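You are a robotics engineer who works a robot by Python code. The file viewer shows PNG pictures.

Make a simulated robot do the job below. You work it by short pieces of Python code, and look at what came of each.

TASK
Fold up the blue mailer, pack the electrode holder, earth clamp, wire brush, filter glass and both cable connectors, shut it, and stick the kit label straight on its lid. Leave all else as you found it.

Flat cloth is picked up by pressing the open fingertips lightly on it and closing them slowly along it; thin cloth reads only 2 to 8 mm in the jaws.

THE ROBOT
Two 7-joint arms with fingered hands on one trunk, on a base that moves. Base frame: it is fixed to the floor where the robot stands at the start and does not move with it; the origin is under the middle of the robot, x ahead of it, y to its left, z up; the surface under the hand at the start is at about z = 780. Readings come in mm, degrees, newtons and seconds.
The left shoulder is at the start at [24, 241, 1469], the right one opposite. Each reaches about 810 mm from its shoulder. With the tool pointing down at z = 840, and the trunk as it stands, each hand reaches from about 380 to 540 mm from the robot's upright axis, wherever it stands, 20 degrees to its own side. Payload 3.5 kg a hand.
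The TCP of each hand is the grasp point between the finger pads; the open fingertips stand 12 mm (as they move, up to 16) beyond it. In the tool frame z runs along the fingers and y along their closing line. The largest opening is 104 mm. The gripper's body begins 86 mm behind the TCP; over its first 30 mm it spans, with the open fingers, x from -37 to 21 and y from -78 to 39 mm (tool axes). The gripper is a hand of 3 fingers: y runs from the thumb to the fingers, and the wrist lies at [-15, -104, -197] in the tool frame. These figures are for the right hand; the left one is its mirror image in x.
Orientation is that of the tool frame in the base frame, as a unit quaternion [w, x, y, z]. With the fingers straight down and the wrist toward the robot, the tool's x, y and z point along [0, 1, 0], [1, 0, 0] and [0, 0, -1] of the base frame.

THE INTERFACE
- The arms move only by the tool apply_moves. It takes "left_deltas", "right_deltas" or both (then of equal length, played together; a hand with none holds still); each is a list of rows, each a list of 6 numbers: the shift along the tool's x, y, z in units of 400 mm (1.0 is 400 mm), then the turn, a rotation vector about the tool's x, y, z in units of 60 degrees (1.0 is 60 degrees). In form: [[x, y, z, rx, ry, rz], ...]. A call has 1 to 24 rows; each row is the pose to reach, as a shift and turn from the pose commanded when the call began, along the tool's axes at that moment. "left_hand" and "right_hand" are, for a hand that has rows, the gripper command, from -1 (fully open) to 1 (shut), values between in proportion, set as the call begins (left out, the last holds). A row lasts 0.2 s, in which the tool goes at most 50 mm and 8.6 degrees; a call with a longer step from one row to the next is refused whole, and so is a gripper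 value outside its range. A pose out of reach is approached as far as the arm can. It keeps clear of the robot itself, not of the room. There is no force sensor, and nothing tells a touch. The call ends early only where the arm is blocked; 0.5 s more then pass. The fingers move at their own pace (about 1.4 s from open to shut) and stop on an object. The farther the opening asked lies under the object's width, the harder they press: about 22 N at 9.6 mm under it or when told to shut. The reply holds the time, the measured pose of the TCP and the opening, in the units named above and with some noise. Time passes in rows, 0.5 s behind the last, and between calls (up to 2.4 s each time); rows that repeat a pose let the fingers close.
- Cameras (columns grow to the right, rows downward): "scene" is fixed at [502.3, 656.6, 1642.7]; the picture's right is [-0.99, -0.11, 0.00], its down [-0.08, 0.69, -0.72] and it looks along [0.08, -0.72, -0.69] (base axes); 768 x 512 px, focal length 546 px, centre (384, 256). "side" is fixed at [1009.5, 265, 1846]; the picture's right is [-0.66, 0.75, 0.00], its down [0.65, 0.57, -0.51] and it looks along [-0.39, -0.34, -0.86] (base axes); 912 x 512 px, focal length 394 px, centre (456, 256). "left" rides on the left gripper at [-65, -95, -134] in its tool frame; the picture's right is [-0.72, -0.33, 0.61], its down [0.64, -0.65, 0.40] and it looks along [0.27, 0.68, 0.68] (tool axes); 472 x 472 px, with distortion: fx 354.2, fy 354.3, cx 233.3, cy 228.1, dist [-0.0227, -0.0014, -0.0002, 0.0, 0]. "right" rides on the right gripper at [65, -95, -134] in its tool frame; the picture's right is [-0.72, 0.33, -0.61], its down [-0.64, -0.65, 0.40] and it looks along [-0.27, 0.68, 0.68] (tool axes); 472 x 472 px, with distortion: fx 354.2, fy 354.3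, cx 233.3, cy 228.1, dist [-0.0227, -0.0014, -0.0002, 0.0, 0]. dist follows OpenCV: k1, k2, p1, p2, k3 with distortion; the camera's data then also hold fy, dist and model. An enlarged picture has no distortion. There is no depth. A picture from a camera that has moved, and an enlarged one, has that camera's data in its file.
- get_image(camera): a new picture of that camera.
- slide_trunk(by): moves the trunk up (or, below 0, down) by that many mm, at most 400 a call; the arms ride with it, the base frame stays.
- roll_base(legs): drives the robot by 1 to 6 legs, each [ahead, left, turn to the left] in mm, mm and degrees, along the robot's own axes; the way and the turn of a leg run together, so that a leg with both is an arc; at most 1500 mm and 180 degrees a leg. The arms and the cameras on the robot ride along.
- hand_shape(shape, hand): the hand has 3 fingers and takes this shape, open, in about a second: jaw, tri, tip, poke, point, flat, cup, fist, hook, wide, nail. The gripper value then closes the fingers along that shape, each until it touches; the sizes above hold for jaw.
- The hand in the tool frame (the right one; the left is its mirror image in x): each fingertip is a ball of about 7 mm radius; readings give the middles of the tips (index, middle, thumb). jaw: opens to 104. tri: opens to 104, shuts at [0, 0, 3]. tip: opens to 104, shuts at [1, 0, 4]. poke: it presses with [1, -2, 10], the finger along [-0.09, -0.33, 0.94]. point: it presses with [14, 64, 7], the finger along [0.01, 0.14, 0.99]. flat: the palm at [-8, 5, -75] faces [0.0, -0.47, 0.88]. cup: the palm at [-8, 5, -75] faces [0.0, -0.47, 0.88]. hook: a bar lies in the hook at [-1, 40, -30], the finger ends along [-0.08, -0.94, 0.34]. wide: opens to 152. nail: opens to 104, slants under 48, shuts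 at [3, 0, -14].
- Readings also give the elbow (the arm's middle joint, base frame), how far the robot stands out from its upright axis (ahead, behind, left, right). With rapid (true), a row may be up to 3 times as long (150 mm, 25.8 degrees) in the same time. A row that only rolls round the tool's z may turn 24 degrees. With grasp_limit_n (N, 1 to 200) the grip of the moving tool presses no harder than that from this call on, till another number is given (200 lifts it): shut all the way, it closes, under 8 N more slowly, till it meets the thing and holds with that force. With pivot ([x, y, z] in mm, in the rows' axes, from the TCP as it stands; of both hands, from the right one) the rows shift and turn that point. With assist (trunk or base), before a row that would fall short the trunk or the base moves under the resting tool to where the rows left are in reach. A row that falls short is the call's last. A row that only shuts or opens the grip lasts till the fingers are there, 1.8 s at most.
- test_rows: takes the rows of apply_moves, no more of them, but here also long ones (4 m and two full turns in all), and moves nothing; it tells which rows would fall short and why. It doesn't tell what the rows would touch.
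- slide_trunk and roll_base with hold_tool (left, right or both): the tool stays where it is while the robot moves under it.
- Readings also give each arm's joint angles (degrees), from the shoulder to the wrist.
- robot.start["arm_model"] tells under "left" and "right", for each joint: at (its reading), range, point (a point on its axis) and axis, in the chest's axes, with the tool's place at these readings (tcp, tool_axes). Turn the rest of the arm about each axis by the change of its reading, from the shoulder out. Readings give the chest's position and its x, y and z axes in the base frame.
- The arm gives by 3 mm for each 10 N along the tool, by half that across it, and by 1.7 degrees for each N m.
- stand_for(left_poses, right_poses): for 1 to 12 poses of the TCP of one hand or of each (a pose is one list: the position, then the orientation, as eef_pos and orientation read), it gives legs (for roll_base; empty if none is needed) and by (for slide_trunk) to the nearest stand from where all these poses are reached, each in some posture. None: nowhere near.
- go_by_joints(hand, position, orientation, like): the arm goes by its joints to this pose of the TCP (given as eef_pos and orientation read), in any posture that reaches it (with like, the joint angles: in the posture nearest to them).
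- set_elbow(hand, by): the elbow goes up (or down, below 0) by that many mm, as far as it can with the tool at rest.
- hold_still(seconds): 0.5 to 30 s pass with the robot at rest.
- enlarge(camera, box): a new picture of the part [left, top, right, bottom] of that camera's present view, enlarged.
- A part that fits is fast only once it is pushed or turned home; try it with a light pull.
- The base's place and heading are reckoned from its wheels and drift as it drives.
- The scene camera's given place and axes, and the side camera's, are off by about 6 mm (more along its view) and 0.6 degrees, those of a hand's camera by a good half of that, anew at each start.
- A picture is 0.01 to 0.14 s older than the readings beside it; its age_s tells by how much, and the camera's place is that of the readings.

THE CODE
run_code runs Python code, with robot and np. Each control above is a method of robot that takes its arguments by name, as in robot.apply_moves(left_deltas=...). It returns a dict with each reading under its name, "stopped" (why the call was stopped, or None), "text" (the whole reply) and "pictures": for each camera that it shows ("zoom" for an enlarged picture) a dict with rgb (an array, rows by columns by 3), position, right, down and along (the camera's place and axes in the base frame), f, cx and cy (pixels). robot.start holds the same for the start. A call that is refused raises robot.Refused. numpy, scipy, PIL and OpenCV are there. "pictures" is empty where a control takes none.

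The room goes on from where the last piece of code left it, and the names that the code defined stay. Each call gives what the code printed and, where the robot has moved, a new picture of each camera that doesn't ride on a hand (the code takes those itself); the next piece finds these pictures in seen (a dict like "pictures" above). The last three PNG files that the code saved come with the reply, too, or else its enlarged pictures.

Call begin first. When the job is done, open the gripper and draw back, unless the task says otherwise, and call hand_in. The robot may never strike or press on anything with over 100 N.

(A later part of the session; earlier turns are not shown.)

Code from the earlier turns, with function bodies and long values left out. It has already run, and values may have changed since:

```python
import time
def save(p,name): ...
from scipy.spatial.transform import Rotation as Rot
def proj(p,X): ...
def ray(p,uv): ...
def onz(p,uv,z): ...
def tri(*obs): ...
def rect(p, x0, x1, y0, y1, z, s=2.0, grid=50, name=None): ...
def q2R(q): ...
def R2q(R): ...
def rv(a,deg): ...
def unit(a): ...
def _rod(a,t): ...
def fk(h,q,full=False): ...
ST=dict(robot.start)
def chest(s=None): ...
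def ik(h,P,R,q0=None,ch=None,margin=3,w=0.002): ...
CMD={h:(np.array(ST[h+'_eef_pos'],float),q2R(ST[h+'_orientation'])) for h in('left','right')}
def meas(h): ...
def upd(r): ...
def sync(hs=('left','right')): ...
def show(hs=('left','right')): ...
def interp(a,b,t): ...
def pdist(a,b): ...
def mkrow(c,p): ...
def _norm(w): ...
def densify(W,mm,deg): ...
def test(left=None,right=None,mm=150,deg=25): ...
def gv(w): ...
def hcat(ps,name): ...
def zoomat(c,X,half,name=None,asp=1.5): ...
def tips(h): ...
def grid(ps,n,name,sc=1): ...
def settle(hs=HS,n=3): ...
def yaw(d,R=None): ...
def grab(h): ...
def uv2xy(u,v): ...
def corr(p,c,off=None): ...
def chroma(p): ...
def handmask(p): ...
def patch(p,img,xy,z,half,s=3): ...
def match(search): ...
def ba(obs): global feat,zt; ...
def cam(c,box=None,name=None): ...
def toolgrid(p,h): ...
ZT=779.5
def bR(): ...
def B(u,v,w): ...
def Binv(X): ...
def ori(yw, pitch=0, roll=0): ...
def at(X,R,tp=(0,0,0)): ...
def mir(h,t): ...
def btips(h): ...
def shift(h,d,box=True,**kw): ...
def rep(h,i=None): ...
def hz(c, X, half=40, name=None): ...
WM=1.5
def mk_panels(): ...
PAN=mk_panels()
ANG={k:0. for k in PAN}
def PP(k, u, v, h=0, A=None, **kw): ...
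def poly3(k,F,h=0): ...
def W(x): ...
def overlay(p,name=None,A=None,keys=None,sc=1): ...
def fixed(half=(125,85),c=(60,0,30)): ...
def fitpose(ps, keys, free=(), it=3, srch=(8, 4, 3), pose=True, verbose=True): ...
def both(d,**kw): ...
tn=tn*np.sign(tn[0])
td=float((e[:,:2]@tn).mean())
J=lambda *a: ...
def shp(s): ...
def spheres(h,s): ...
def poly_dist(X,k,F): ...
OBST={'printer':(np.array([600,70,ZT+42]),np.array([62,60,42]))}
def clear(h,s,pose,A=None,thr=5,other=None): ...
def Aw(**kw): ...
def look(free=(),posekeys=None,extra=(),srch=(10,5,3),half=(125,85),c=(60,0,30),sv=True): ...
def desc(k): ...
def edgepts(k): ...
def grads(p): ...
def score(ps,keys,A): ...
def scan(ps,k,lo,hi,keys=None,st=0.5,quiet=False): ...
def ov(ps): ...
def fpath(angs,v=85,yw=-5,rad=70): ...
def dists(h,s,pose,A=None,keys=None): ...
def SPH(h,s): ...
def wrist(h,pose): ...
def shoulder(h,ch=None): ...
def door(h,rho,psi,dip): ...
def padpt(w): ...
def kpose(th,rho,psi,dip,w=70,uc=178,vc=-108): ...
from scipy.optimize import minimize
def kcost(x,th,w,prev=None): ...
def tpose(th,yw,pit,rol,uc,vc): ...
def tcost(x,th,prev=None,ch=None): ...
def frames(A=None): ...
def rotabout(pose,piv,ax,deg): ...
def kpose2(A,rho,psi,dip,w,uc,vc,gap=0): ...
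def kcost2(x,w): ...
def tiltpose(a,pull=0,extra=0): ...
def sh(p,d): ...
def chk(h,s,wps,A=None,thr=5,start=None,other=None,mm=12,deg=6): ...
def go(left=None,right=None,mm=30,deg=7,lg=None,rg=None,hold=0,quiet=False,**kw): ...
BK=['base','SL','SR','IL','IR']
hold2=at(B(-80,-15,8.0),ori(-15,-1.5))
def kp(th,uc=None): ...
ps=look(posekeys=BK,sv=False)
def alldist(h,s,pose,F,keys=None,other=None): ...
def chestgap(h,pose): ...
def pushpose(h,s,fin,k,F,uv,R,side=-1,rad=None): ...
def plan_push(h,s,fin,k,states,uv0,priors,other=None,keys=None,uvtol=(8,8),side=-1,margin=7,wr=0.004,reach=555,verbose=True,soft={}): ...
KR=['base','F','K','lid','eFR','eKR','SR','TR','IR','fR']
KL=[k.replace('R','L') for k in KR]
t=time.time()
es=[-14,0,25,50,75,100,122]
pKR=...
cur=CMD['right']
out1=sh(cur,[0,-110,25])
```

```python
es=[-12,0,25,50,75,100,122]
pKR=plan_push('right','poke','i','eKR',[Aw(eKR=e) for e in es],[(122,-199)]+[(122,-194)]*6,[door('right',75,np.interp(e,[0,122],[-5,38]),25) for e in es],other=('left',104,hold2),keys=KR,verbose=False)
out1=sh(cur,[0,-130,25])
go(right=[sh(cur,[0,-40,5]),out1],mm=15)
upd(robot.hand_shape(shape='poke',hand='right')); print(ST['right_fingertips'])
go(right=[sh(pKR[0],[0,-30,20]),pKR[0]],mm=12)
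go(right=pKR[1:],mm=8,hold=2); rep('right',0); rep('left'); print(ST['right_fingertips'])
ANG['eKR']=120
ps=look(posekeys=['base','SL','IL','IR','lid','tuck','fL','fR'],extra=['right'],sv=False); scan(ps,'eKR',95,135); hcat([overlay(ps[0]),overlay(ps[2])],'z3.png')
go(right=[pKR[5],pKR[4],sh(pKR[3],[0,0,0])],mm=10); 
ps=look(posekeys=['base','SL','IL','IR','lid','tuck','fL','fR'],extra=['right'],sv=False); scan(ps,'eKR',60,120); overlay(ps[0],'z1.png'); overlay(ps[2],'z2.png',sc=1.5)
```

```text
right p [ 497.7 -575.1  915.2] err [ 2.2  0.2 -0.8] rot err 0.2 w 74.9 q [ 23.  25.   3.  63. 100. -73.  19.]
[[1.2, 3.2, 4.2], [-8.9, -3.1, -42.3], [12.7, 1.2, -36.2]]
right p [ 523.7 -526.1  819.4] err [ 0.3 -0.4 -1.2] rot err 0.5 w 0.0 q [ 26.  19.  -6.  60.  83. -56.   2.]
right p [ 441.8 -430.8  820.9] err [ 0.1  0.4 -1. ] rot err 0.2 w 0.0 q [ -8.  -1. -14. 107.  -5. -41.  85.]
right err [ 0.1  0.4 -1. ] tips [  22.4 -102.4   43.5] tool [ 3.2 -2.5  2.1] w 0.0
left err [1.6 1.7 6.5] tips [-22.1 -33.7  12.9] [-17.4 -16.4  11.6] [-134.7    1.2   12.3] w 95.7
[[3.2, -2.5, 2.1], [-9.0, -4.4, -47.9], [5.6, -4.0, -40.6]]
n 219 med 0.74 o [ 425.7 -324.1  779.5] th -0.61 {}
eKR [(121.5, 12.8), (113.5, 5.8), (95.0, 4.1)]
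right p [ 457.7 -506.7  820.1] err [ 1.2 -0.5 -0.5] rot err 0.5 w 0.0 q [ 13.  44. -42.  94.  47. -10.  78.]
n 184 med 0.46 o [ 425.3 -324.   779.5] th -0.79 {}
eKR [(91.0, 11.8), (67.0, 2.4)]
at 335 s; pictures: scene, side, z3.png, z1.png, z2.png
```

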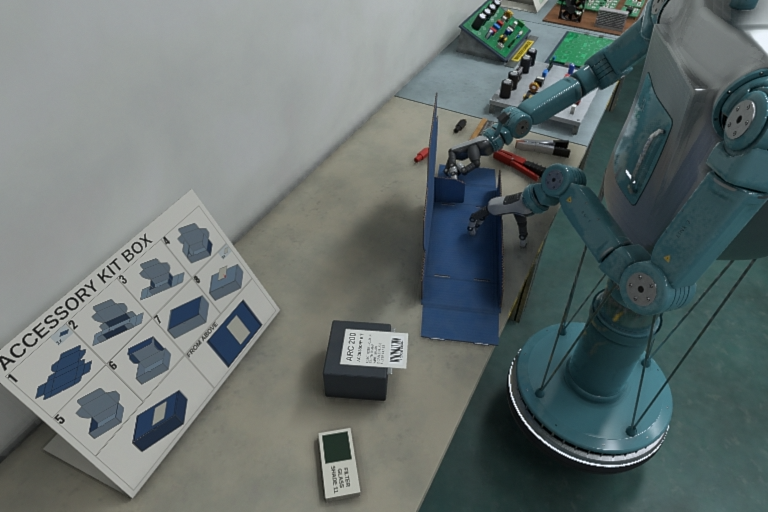

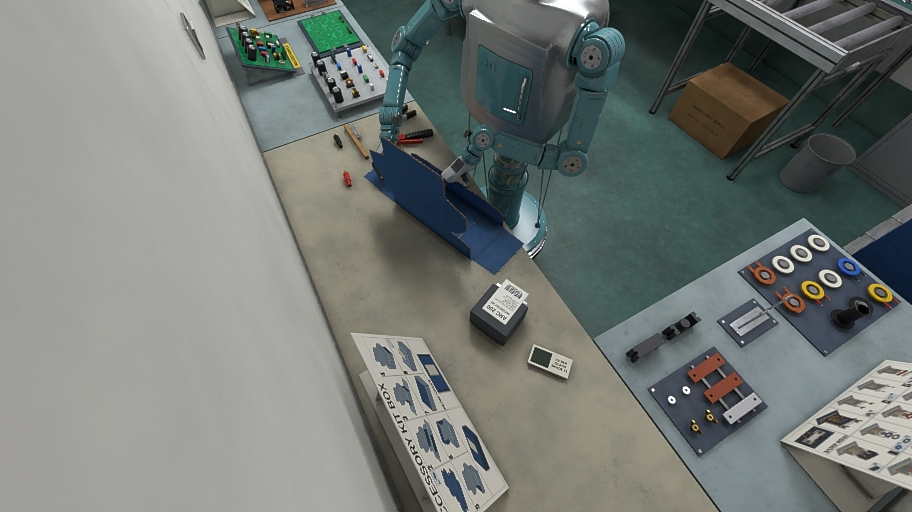

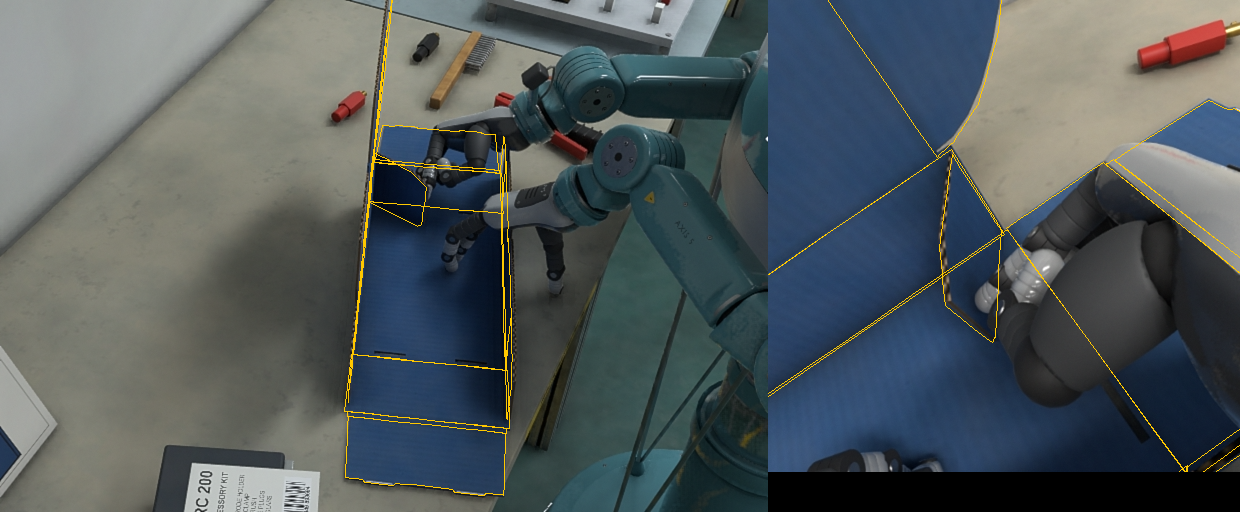

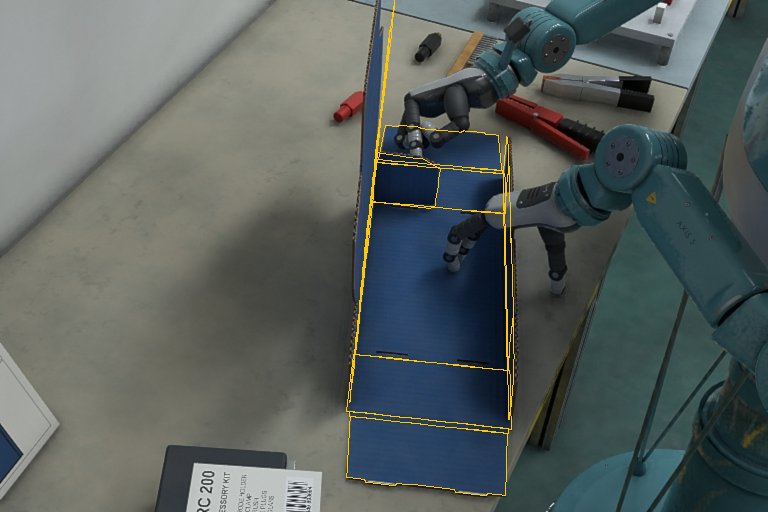

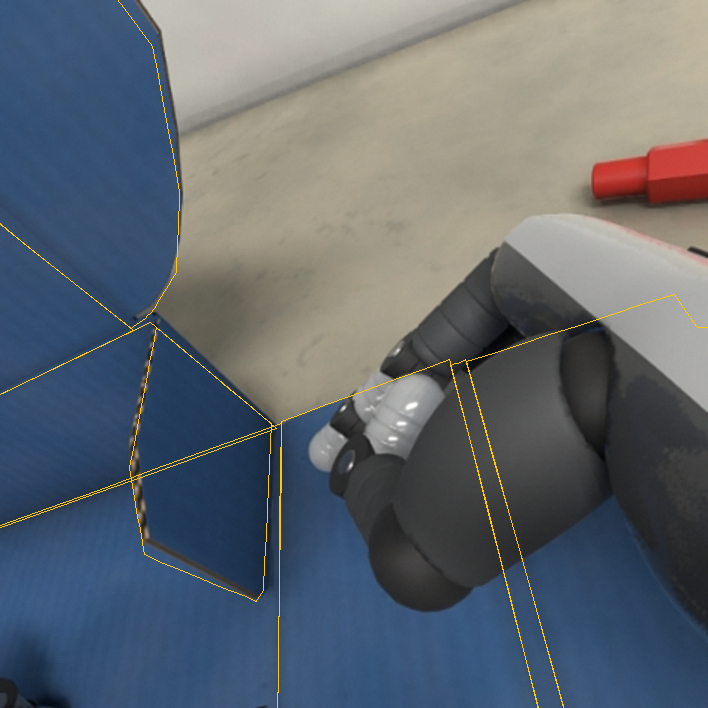

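```python
scan(ps,'K',80,95); scan(ps,'lid',-5,5); scan(ps,'F',85,100); scan(ps,'eKR',80,100)
es=[-14,0,25,50,75,100,121]
pFR=plan_push('right','poke','i','eFR',[Aw(eFR=e,F=93) for e in es],(-122,-193),[ori(np.interp(e,[0,122],[45,90]),20) for e in es],other=('left',104,hold2),keys=KR,verbose=False)
cur=CMD['right']; path=[sh(cur,[-5,-30,70]),sh(pFR[0],[0,-10,75]),pFR[0]]
chk('right','poke',path,thr=8,other=('left',104,hold2)); test(right=path+pFR[1:])
go(right=path[:2]); go(right=path[2],mm=12)
go(right=pFR[1:],mm=8,hold=2); rep('right',0); rep('left')
ANG['eFR']=120
PKK=['base','SL','IL','IR']
ps=look(posekeys=PKK,extra=['right'],sv=False); scan(ps,'eFR',95,135); hcat([overlay(ps[0]),overlay(ps[2])],'z3.png')
go(right=[pFR[5],pFR[4],pFR[3]],mm=10); 
ps=look(posekeys=PKK,extra=['right','left'],sv=False); scan(ps,'eFR',60,120);scan(ps,'F',85,100); overlay(ps[0],'z1.png'); hcat([overlay(p,sc=1.5) for p in ps[2:]],'z2.png')
```

```text
K [(87.5, 88.6)]
lid [(0.0, 62.6)]
F [(93.5, 46.2), (100.0, 16.3)]
eKR [(89.5, 15.2)]
n 30 reach 431 {'m1-eFR': (7.5, 29), 'm2-eFR': (8.0, 29)}
every row is in reach
right fingertips at the last pose, as now bent (base frame): [[402.0, -429.0, 818.0], [416.0, -462.0, 853.0], [401.0, -458.0, 850.0]]
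right p [ 319.3 -525.8  903.8] err [-0.6 -0.3 -0.8] rot err 0.4 w 0.0 q [-21.  66. -21. 134.  -4. -13.  43.]
right p [ 320.7 -516.   826.2] err [ 0.6 -0.5 -3.4] rot err 0.4 w 0.0 q [-15.  54. -31. 120.  -8.  -6.  37.]
right p [ 404.9 -429.8  819.9] err [ 0.5 -0.  -0.8] rot err 0.5 w 0.0 q [ 51.  37. -84.  64. -19.  56.  62.]
right err [ 0.5 -0.  -0.8] tips [ -21.1 -103.1   39.3] tool [2.1 1.5 2.9] w 0.0
left err [2.2 1.8 6.2] tips [-24.5 -33.7  12.5] [-19.6 -16.7  10.5] [-136.8    2.4   12.1] w 95.6
n 176 med 0.42 o [ 425.4 -323.8  779.5] th -0.73 {}
eFR [(123.5, 8.9), (132.5, 6.2), (100.0, 4.8)]
right p [ 387.2 -502.4  822.6] err [-0.5 -0.  -0.1] rot err 0.3 w 0.0 q [ 29.  59. -68.  98.  -9.  18.  47.]
n 175 med 0.43 o [ 425.5 -323.8  779.5] th -0.71 {}
eFR [(91.0, 10.4), (74.0, 5.5), (60.5, 3.2)]
F [(91.0, 55.6)]
at 354 s; pictures: scene, side, z3.png, z1.png, z2.png
```

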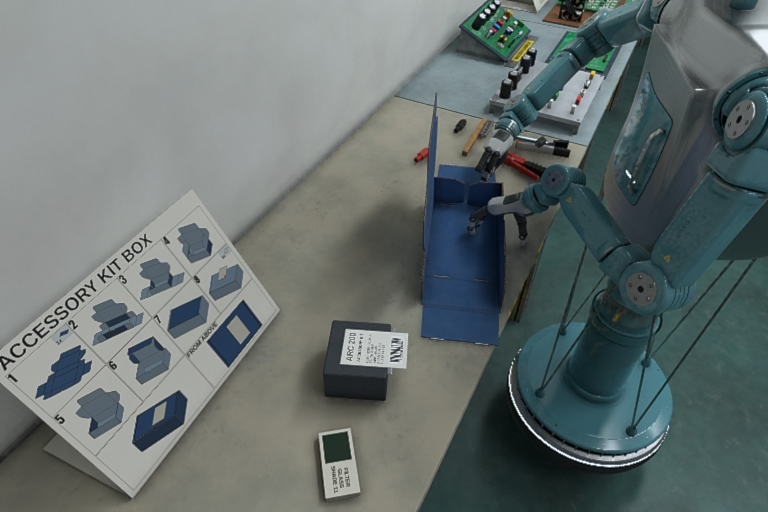

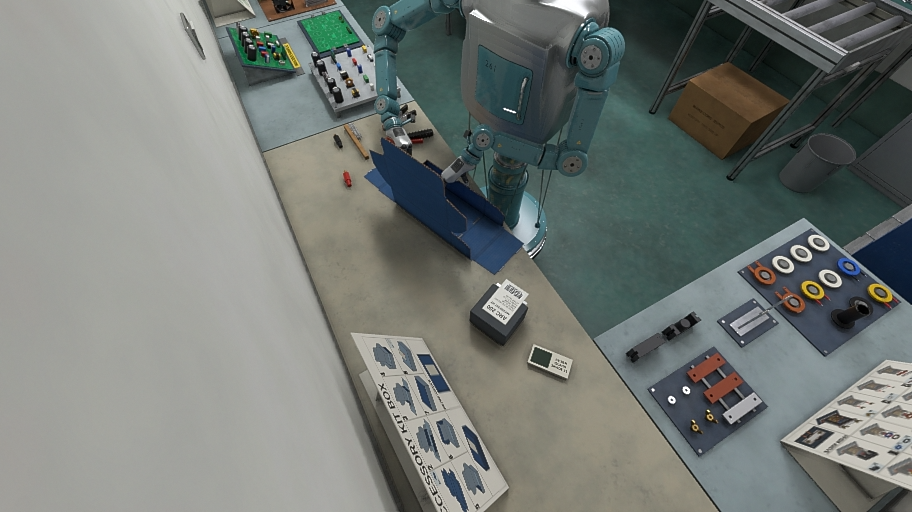

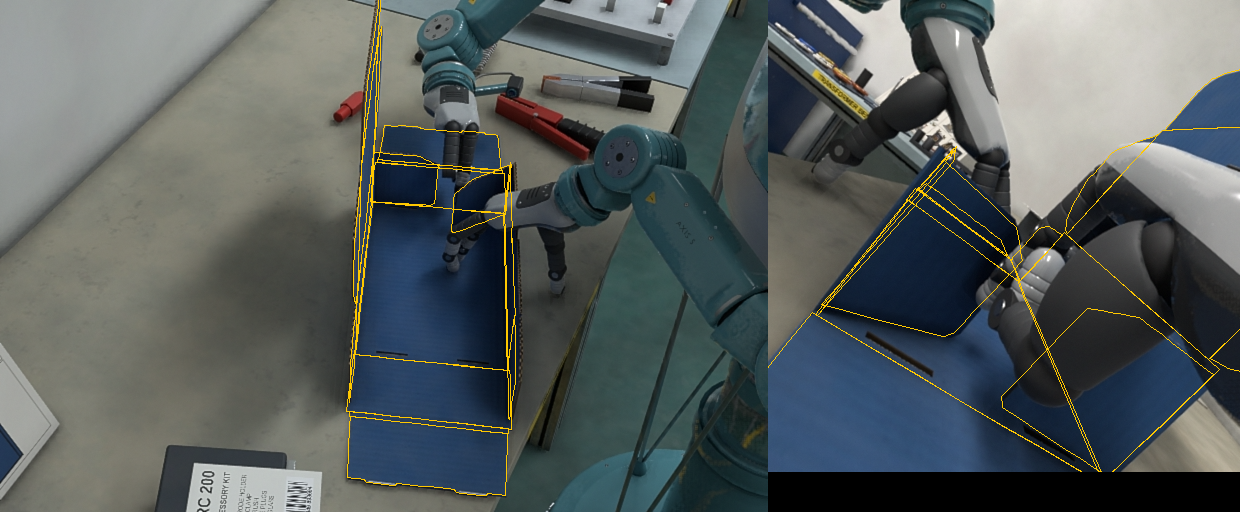

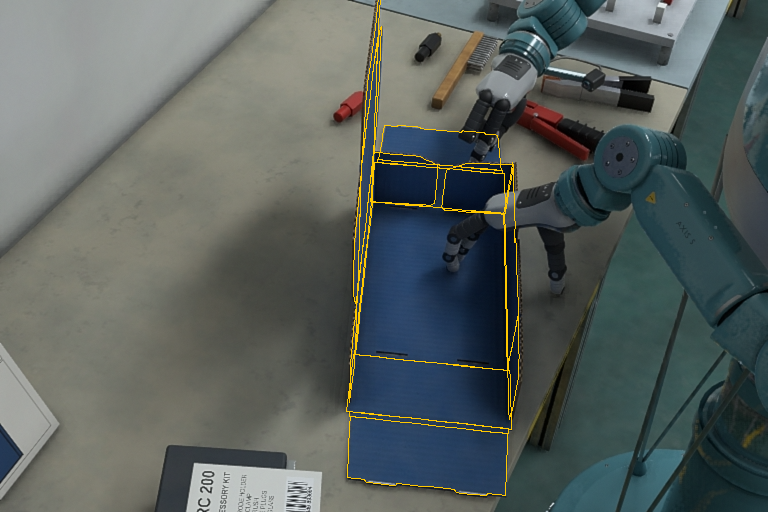

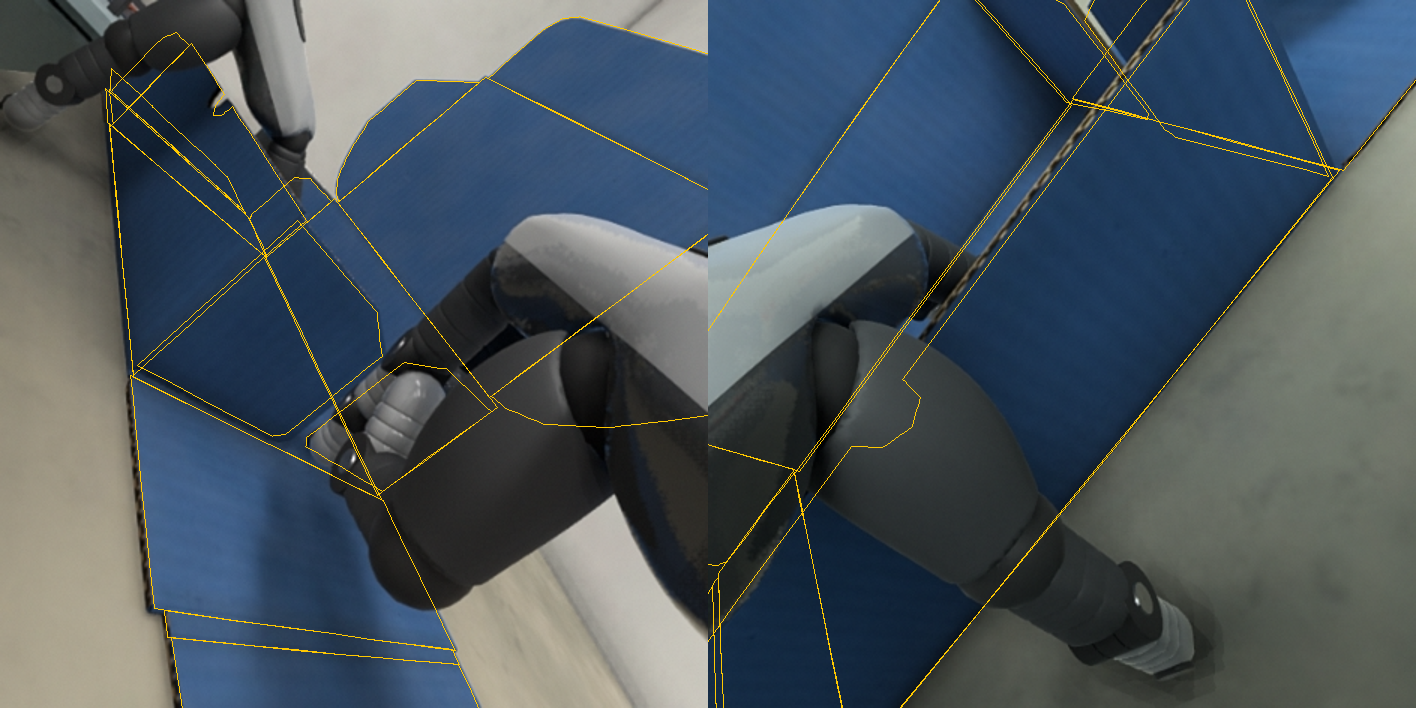

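```python
ANG['F']=92
go(left=sh(CMD['left'],[0,0,20]),right=sh(CMD['right'],[-10,-25,40]),mm=8,quiet=True)
go(left=sh(CMD['left'],[0,0,90]),right=at(B(-60,-210,150),ori(25)),quiet=True)
go(left=at(B(-10,250,130),ori(-20)))
upd(robot.hand_shape(shape='jaw',hand='right')); upd(robot.hand_shape(shape='poke',hand='left')); go(rg=-1,hold=2,quiet=True)
print(ST['right_elbow'])
r=upd(robot.set_elbow(hand='right',by=-150)); upd(robot.hold_still(seconds=0.5)); show('right'); print(ST['right_elbow'])
holdR=at(B(-80,5,8.0),ori(18,-1.5))
chk('right',104,[sh(holdR,[0,0,115]),holdR],thr=6)
go(right=sh(holdR,[0,0,115])); go(right=sh(holdR,[0,0,16]),mm=12,quiet=True); go(right=holdR,mm=4); rep('right')
ps=look(posekeys=PKK,extra=['right','left'],sv=False); ov(ps)
es=[-12,0,25,50,75,100,121]
pKL=plan_push('left','poke','i','eKL',[Aw(eKL=e,K=np.interp(e,[-12,0,25,90],[87.5,88,91,90])) for e in es],[(122,199)]+[(122,194)]*6,[door('left',75,np.interp(e,[0,122],[-5,38]),25) for e in es],other=('right',104,holdR),keys=KL)
path=[sh(pKL[0],[0,30,20]),pKL[0]]; chk('left','poke',path,thr=8); test(left=path+pKL[1:])
```

```text
left p [417.7 -70.5 909. ] err [-0.9  3.2 -0.5] rot err 0.4 w 95.6 q [ 13.  52. -19. 123.  42. -68.  19.]
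[175.9, -842.7, 1192.3]
right p [ 362.4 -532.5  927.7] err [-0.5  0.6 -1.8] rot err 0.3 w 97.2 q [ 17.  49. -29. 137.  34. -78.  29.]
[100.5, -796.0, 1044.6]
n 29 reach 402 {'i3-base': (-6.4, 28), 'm3-base': (-7.0, 28), 'm2-base': (5.9, 28), 'i3-table': (-3.5, 28), 'm3-table': (-4.5, 28), 't3-table': (-0.3, 28)}
right p [ 345.6 -316.6  901.4] err [ 0.   1.2 -1.1] rot err 0.3 w 97.2 q [ 27.   7. -59. 120.  -2. -98.  44.]
right p [ 346.9 -315.4  794.9] err [1.3 2.4 7.4] rot err 1.3 w 96.0 q [ 21.  11. -63. 105.  -8. -77.  49.]
right err [1.3 2.4 7.4] tips [-28.2  29.7  11.1] [-19.1  14.4  11.7] [-135.   -11.    14.8] w 96.0
n 178 med 0.40 o [ 425.5 -323.7  779.5] th -0.71 {}
0 [0. 0. 0. 0. 0.] c 0.0 wr [ 18. 381. 135.] 550 {'i3-eKL': 0.1}
1 [0. 0. 0. 0. 0.] c 0.0 wr [  4. 379. 135.] 539 {'i3-eKL': 0.1}
2 [0. 0. 0. 0. 0.] c 0.0 wr [-54. 361. 135.] 493 {'i3-eKL': 0.1}
3 [0. 0. 0. 0. 0.] c 0.0 wr [-102.  328.  135.] 453 {'i3-eKL': 0.1}
4 [0. 0. 0. 0. 0.] c 0.0 wr [-139.  282.  135.] 421 {'i3-eKL': 0.1}
5 [ 1.6  3.6 -2.4  0.3 -0.3] c 0.1 wr [-151.  232.  150.] 398 {'i3-eKL': 0.1}
6 [ 4.9  7.  -3.6 -1.5 -0.6] c 0.4 wr [-149.  184.  163.] 391 {'i3-eKL': 0.1}
n 16 reach 550 {'palm-printer': (-4.4, 11), 't2-eKL': (3.3, 15), 't3-eKL': (3.8, 15)}
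every row is in reach
left fingertips at the last pose, as now bent (base frame): [[450.0, -216.0, 820.0], [419.0, -179.0, 838.0], [430.0, -187.0, 847.0]]
at 381 s; pictures: scene, side, z1.png, z2.png, z3.png
```

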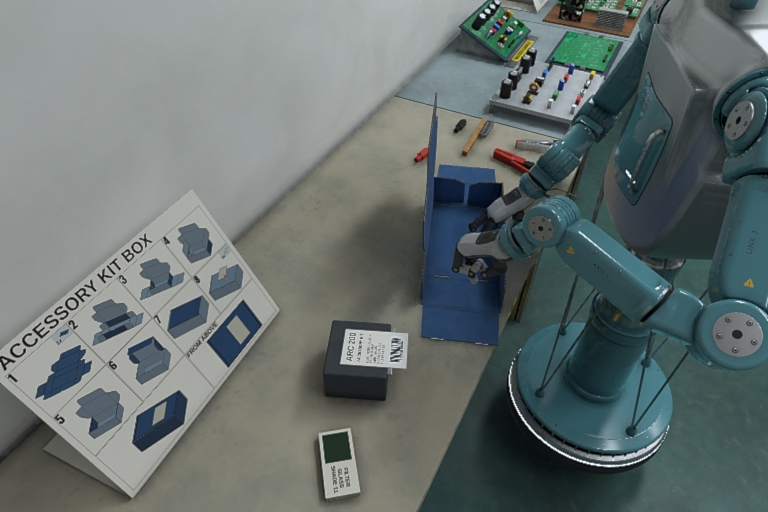

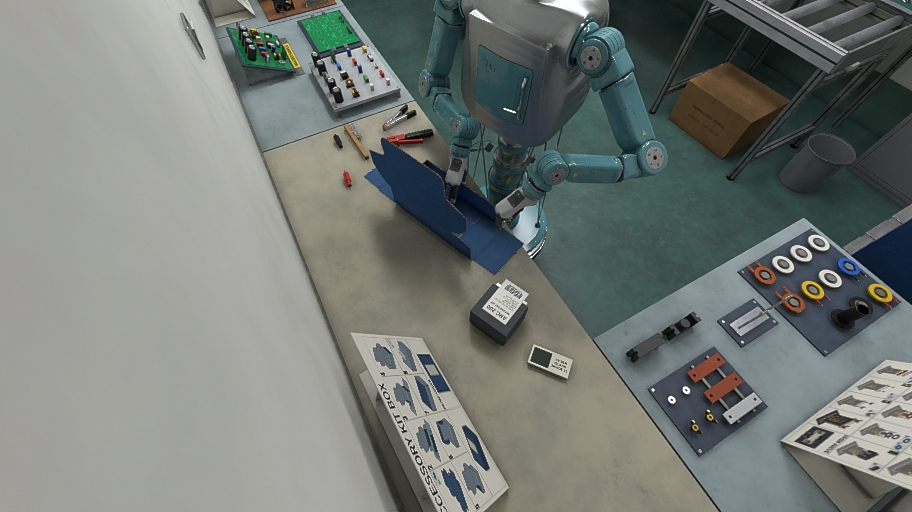

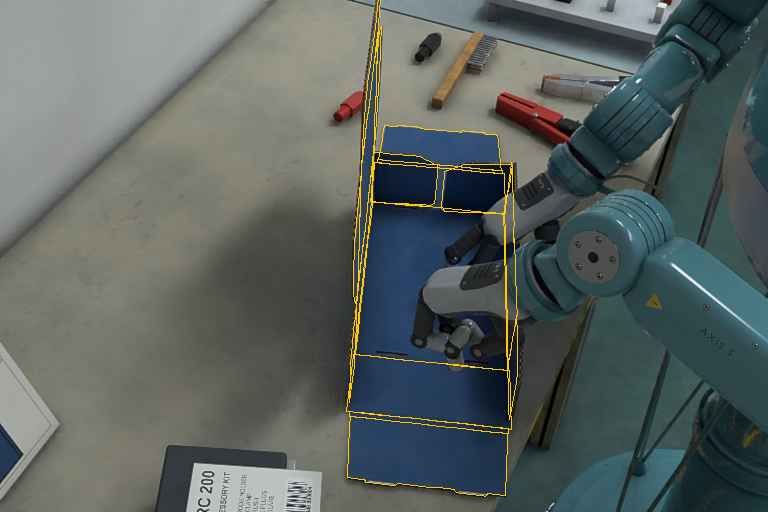

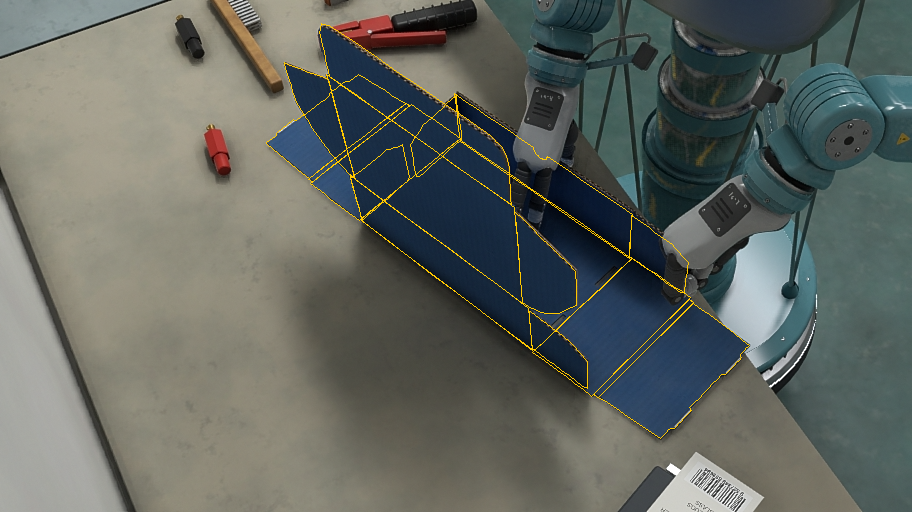

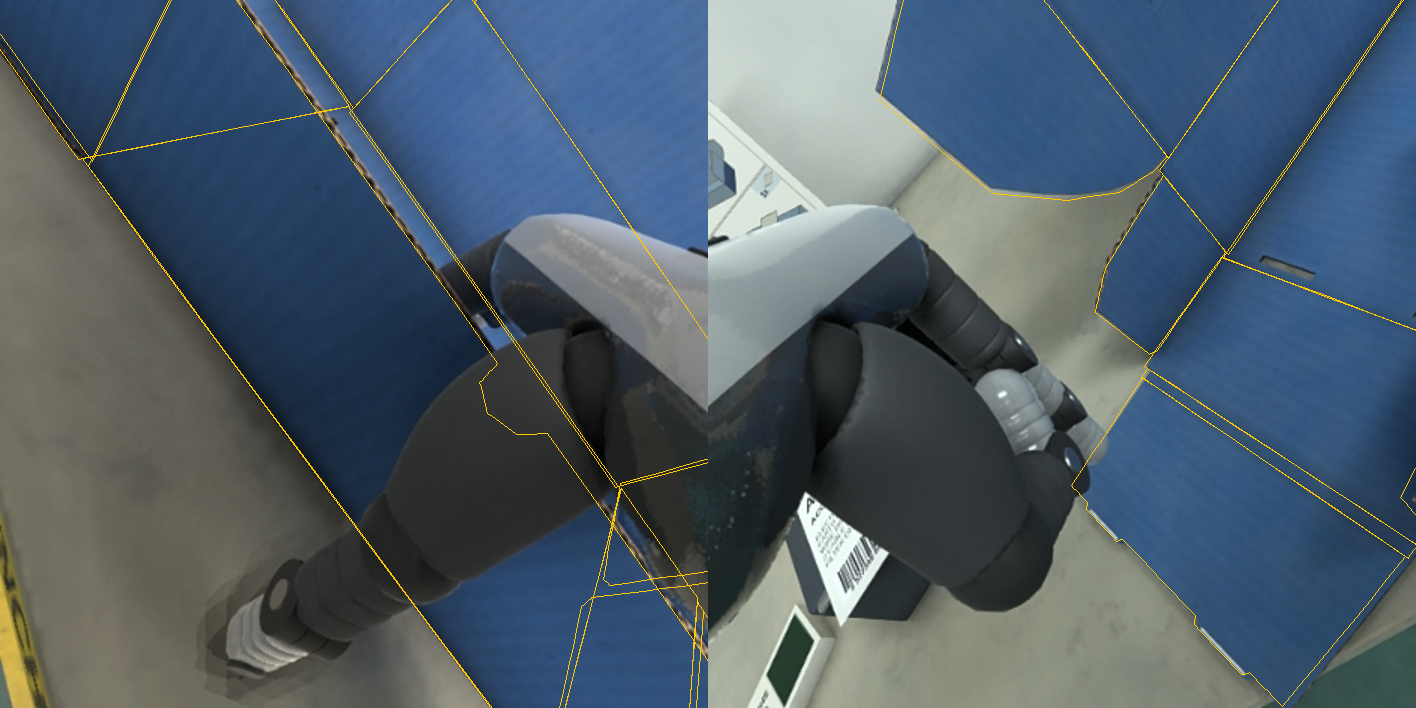

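```python
pa=cam('scene',[305,310,430,410],'z1.png'); pb=cam('side',[450,275,560,350],'z2.png')
```

```text
at 383 s; pictures: z1.png, z2.png
```

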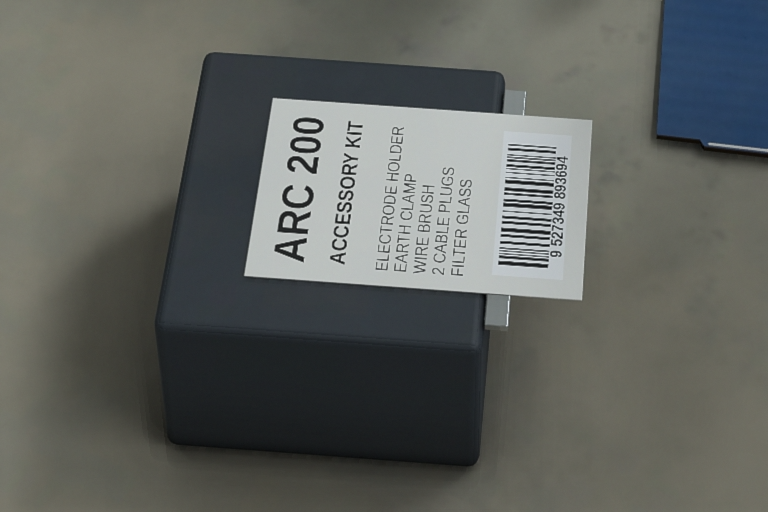

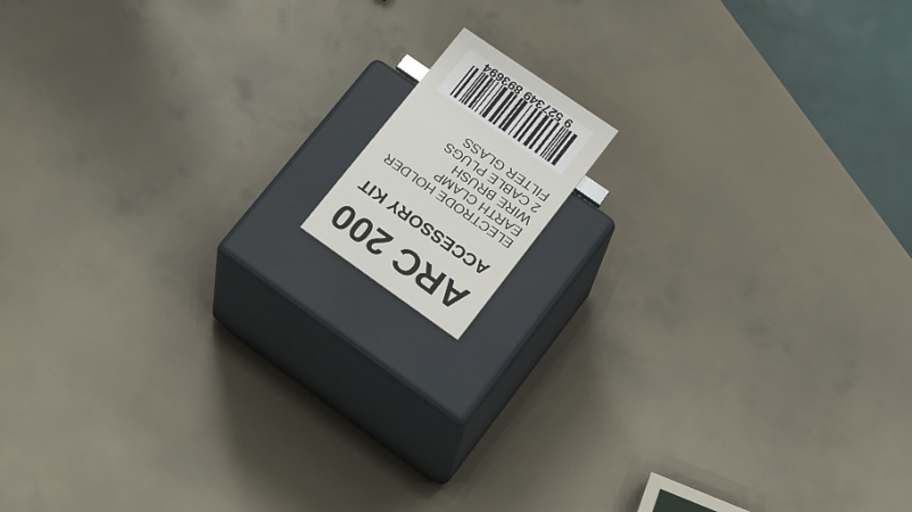

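```python
LC=[]
for ua,ub in(((273,98),(301,227)),((244.5,276),(458,339)),((582,299.5),(618.5,130)),((592.5,120),(464,28))):
    X,e=tri((pa,ua),(pb,ub)); LC.append(X); print(X,e)
LC=np.array(LC)
for ua,ub in(((207,54),(220,245)),((157,324),(462,421)),((484,347),(613,222)),((503,73),(377,61)),((526,91),(404,54)),((508,326),(609,194))):
    print(tri((pa,ua),(pb,ub)))
print(np.linalg.norm(LC-np.roll(LC,1,0),axis=1))
```

```text
[641.1  33.8 857.1] [0.2, 0.2]
[637.7 109.5 857. ] [0.0, 0.0]
[524.1 104.3 857.2] [0.1, 0.1]
[527.5  28.5 856.5] [0.3, 0.3]
(array([668. ,  14.6, 855. ]), [0.6, 0.6])
(array([662.9, 130.9, 856.1]), [0.4, 0.4])
(array([555.4, 124.8, 852.5]), [1.0, 1.0])
(array([561.7,   9.9, 854. ]), [0.6, 0.6])
(array([552.3,  16.7, 854.2]), [0.2, 0.2])
(array([548.1, 117.1, 855.2]), [0.6, 0.6])
[113.7  75.7 113.6  75.9]
at 383 s; pictures: none, as the robot has not moved
```

```python
OBST['printer']=(np.array([609,70,ZT+39]),np.array([61,61,39])); OBST['label']=(np.array([545,68,856]),np.array([22,42,3]))
path=[sh(pKL[0],[-45,30,75]),sh(pKL[0],[-30,28,25]),sh(pKL[0],[-6,22,10]),pKL[0]]
chk('left','poke',path+pKL[1:2],thr=20,A=Aw(eKL=0))
```

```text
n 25 reach 550 {'i3-eKL': (-0.3, 24), 'palm-printer': (7.8, 19), 'm1-printer': (16.6, 16), 'palm-label': (11.4, 19), 'i2-eKL': (7.1, 24), 't2-eKL': (2.5, 23), 't3-eKL': (3.0, 23), 'flange-label': (13.1, 22), 'm2-eKL': (15.6, 24), 'm3-eKL': (15.6, 24)}
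at 383 s; pictures: none, as the robot has not moved
```

```python
pKL=plan_push('left','poke','i','eKL',[Aw(eKL=e,K=np.interp(e,[-12,0,25,90],[87.5,88,91,90])) for e in es],[(122,199)]+[(122,194)]*6,[door('left',75,np.interp(e,[0,122],[-5,38]),np.interp(e,[0,50],[40,25])) for e in es],other=('right',104,holdR),keys=KL,soft={'printer':22,'label':22})
path=[sh(pKL[0],[-45,30,75]),sh(pKL[0],[-30,28,25]),sh(pKL[0],[-6,22,10]),pKL[0]]
chk('left','poke',path+pKL[1:2],thr=20,A=Aw(eKL=0))
go(left=path[0]); go(left=path[1:],mm=10)
go(left=pKL[1:],mm=8,hold=2); rep('left',0); rep('right')
PKK=['base','IL','IR']
ANG['eKL']=120; ANG['K']=90
ps=list(fixed())+[cam('left')]; scan(ps,'eKL',95,135)
go(left=[pKL[5],pKL[4],pKL[3]],mm=10); 
ps=look(posekeys=PKK,extra=['left','right'],sv=False); scan(ps,'K',80,95,keys=['K','lid','tuck','fL','fR']); scan(ps,'eKL',60,120); ov(ps)
```

```text
0 [0. 0. 0. 0. 0.] c 0.0 wr [ 15. 351. 177.] 515 {'i3-eKL': 0.1}
1 [-3.9 -3.2 -0.4  0.4  2.5] c 0.3 wr [ -5. 361. 162.] 511 {'i3-eKL': 0.1}
2 [-2.7 -2.1 -0.5  0.   0.8] c 0.1 wr [-56. 354. 146.] 483 {'i3-eKL': 0.1}
3 [0. 0. 0. 0. 0.] c 0.0 wr [-102.  328.  135.] 453 {'i3-eKL': 0.1}
4 [0. 0. 0. 0. 0.] c 0.0 wr [-139.  282.  135.] 421 {'i3-eKL': 0.1}
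5 [ 1.6  3.6 -2.4  0.3 -0.3] c 0.1 wr [-151.  232.  150.] 398 {'i3-eKL': 0.1}
6 [ 4.9  7.  -3.6 -1.5 -0.6] c 0.4 wr [-149.  184.  163.] 391 {'i3-eKL': 0.1}
n 23 reach 515 {'i3-eKL': (-0.3, 22), 'i2-eKL': (6.5, 22), 't2-eKL': (-2.5, 20), 't3-eKL': (-2.0, 20), 'm2-eKL': (16.6, 22), 'm3-eKL': (16.6, 22)}
left p [487.7 -92.3 895.5] err [-2.5  2.8 -0. ] rot err 0.5 w 0.3 q [ 17.  37.  -8.  92.  73. -59.  26.]
left p [ 534.6 -123.8  820.4] err [-0.2  1.9 -0.1] rot err 0.4 w 0.3 q [ 27.  26. -14.  68.  72. -53.  12.]
left p [ 448.6 -212.4  819.2] err [ 0.5  3.7 -0.4] rot err 0.3 w 0.3 q [ -8.  -3.  -4. 107.   8. -42.  68.]
left err [ 0.5  3.7 -0.4] tips [ 24.  108.6  39.8] tool [-2.1 -0.4  3.1] w 0.3
right err [1.5 3.5 6.2] tips [-27.1  31.5  11. ] [-19.5  16.2  11.4] [-134.4   -9.2   11.7] w 97.5
eKL [(116.0, 12.8), (101.5, 4.6), (95.0, 4.1)]
left p [ 462.7 -140.1  818.6] err [-2.4  2.8 -1.5] rot err 0.7 w 0.3 q [ 10.  43. -33.  90.  85. -15.  36.]
n 136 med 0.34 o [ 425.7 -323.6  779.5] th -0.75 {}
K [(88.5, 63.5), (83.0, 7.2)]
eKL [(85.0, 20.5), (109.0, 3.2), (67.5, 2.5)]
at 402 s; pictures: scene, side, z1.png, z2.png, z3.png
```

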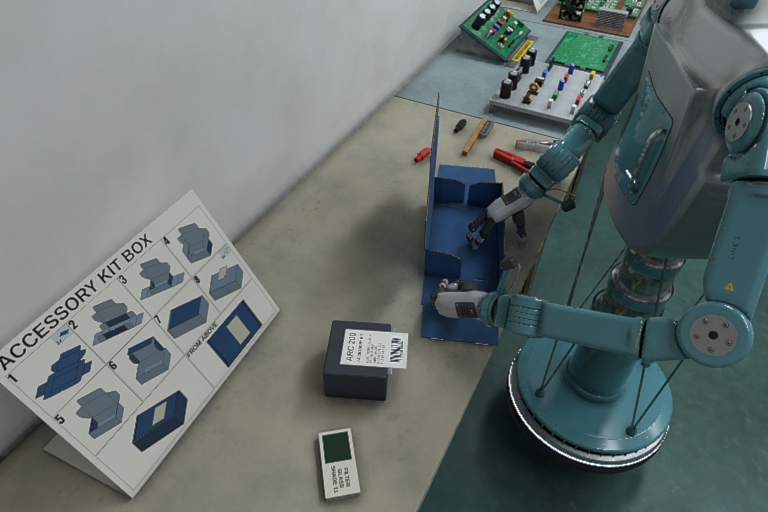

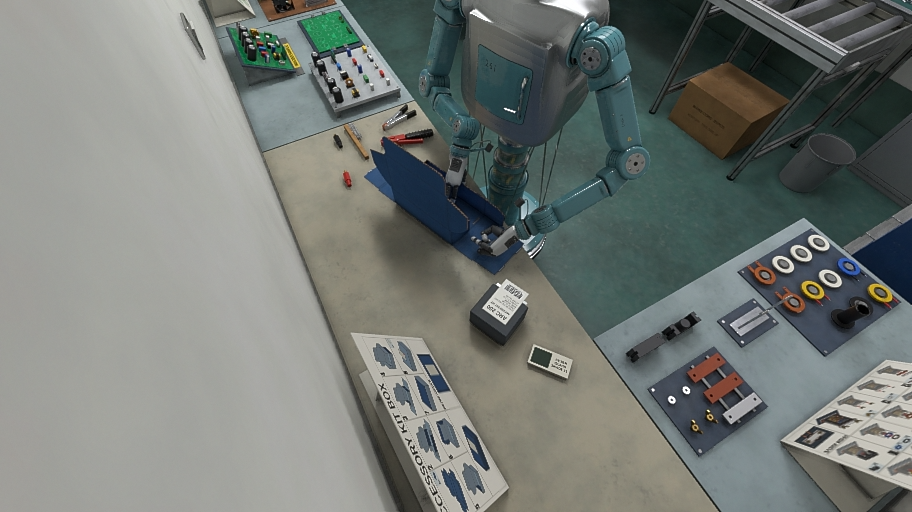

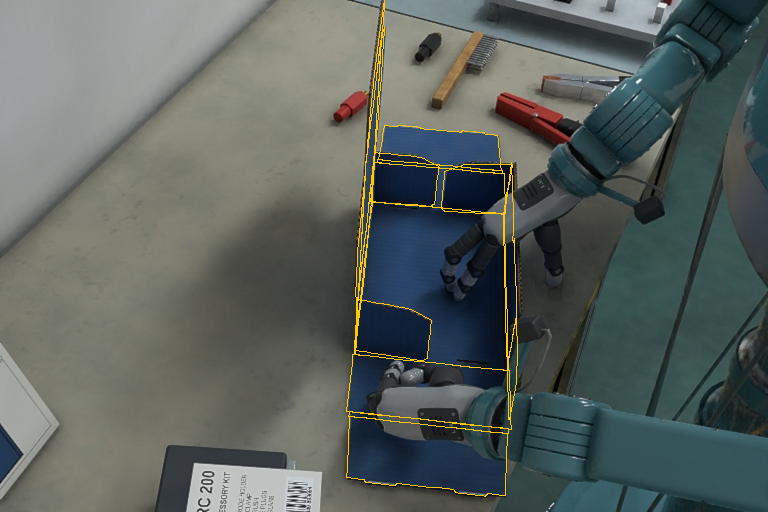

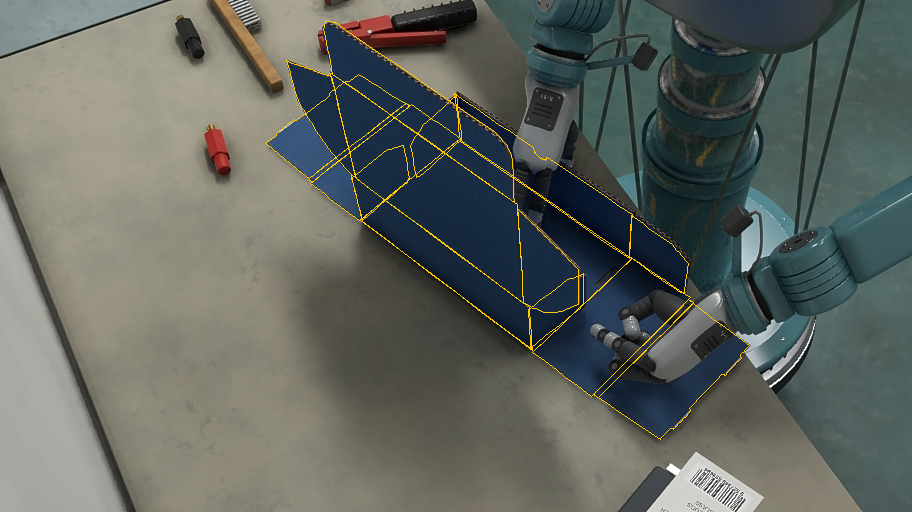

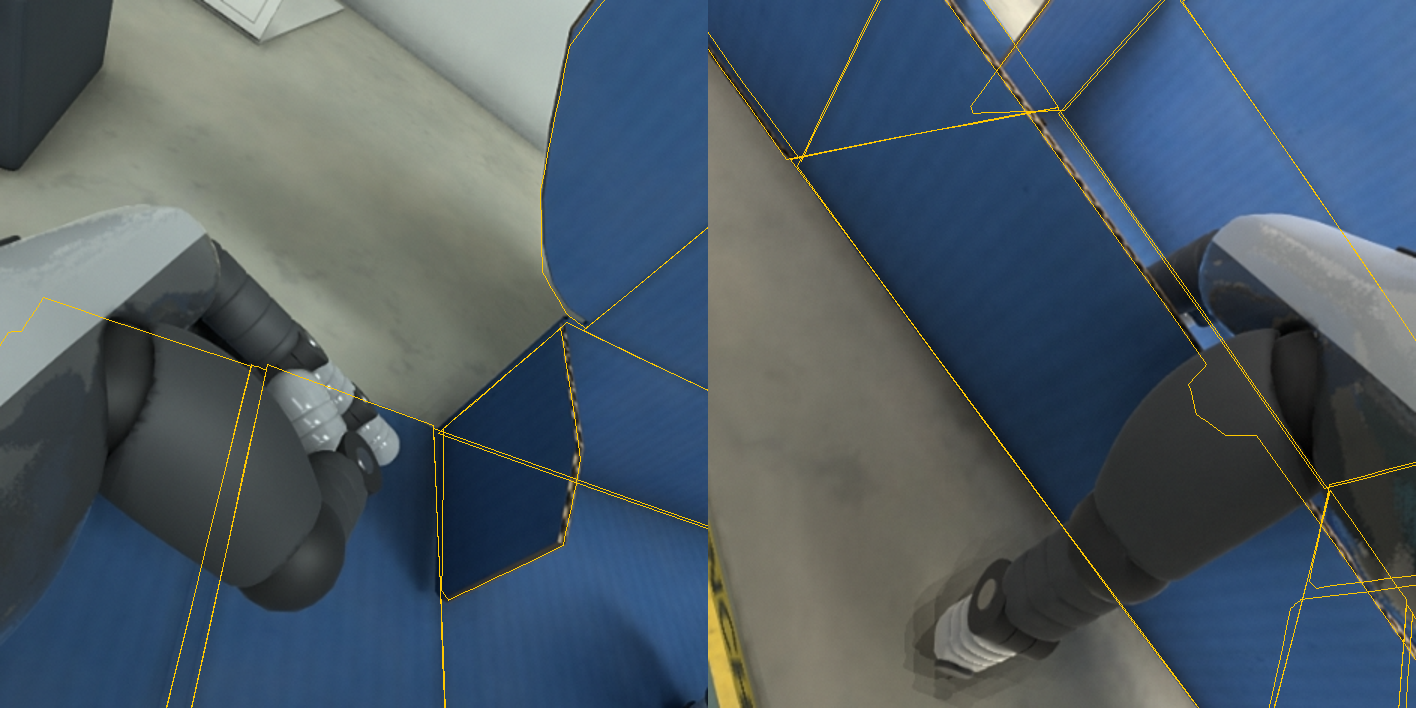

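```python
CMD['left']=(CMD['left'][0]+[0,2.8,0],CMD['left'][1])
go(left=pKL[4:],mm=8,hold=2); rep('left',0)
go(left=[pKL[5],pKL[4],pKL[3]],mm=10); 
ps=list(fixed())+[cam('left')]; scan(ps,'eKL',60,120)
es=[-14,0,25,50,75,100,121]
pFL=plan_push('left','poke','i','eFL',[Aw(eFL=e,F=92) for e in es],(-122,193),[ori(np.interp(e,[0,122],[-45,-90]),20) for e in es],other=('right',104,holdR),keys=KL,verbose=False)
cur=CMD['left']; path=[sh(cur,[-5,30,70]),sh(pFL[0],[0,10,75]),pFL[0]]
chk('left','poke',path,thr=8,other=('right',104,holdR)); test(left=path+pFL[1:])
go(left=path[:2]); go(left=path[2],mm=12)
go(left=pFL[1:],mm=8,hold=2); rep('left',0); rep('right')
ANG['eFL']=120
ps=list(fixed())+[cam('left')]; scan(ps,'eFL',95,135)
go(left=[pFL[5],pFL[4],pFL[3]],mm=10); 
ps=look(posekeys=PKK,extra=['left','right'],sv=False); scan(ps,'eFL',60,120);scan(ps,'F',85,100); ov(ps)
```

```text
left p [ 447.2 -216.3  819.9] err [-0.9 -0.2  0.3] rot err 0.7 w 0.3 q [ -7.   4. -11. 108.   3. -41.  80.]
left err [-0.9 -0.2  0.3] tips [ 22.4 104.6  40.5] tool [-2.1 -0.4  3.1] w 0.3
left p [ 464.7 -144.7  819.6] err [-0.4 -1.8 -0.5] rot err 0.4 w 0.3 q [ 26.  53. -60.  90.  62.   0.  74.]
eKL [(88.0, 18.3), (93.5, 12.3), (69.5, 2.3)]
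n 30 reach 446 {'m1-eFL': (7.0, 29), 'm2-eFL': (7.5, 29)}
every row is in reach
left fingertips at the last pose, as now bent (base frame): [[404.0, -220.0, 820.0], [419.0, -185.0, 855.0], [403.0, -189.0, 852.0]]
left p [ 322.6 -119.3  903.4] err [-2.2  0.  -0.7] rot err 0.6 w 0.3 q [-32.  64.  -9. 134.  -4. -11.  41.]
left p [ 323.8 -130.8  826.8] err [-0.9 -1.5 -2.3] rot err 0.5 w 0.3 q [-22.  53. -22. 119.  -8.  -4.  36.]
left p [ 406.1 -217.2  822.5] err [-1.3  0.3  0.4] rot err 0.6 w 0.3 q [ 48.  38. -76.  62. -26.  62.  65.]
left err [-1.3  0.3  0.4] tips [-23.3 105.4  39.6] tool [-2.1 -1.6  3.3] w 0.3
right err [3.5 3.5 6.9] tips [-25.3  31.3  11.7] [-17.6  15.9  11.6] [-132.5   -9.5   12.4] w 97.4
eFL [(134.0, 9.1), (126.0, 8.1), (100.0, 6.2)]
left p [ 391.6 -144.   822.7] err [-0.2  0.5 -0.8] rot err 0.3 w 0.3 q [ 25.  60. -62.  94. -14.  25.  51.]
n 145 med 0.29 o [ 425.8 -323.6  779.5] th -0.75 {}
eFL [(87.0, 13.2), (99.5, 6.8), (103.5, 5.8)]
F [(90.5, 54.0)]
at 429 s; pictures: scene, side, z1.png, z2.png, z3.png
```

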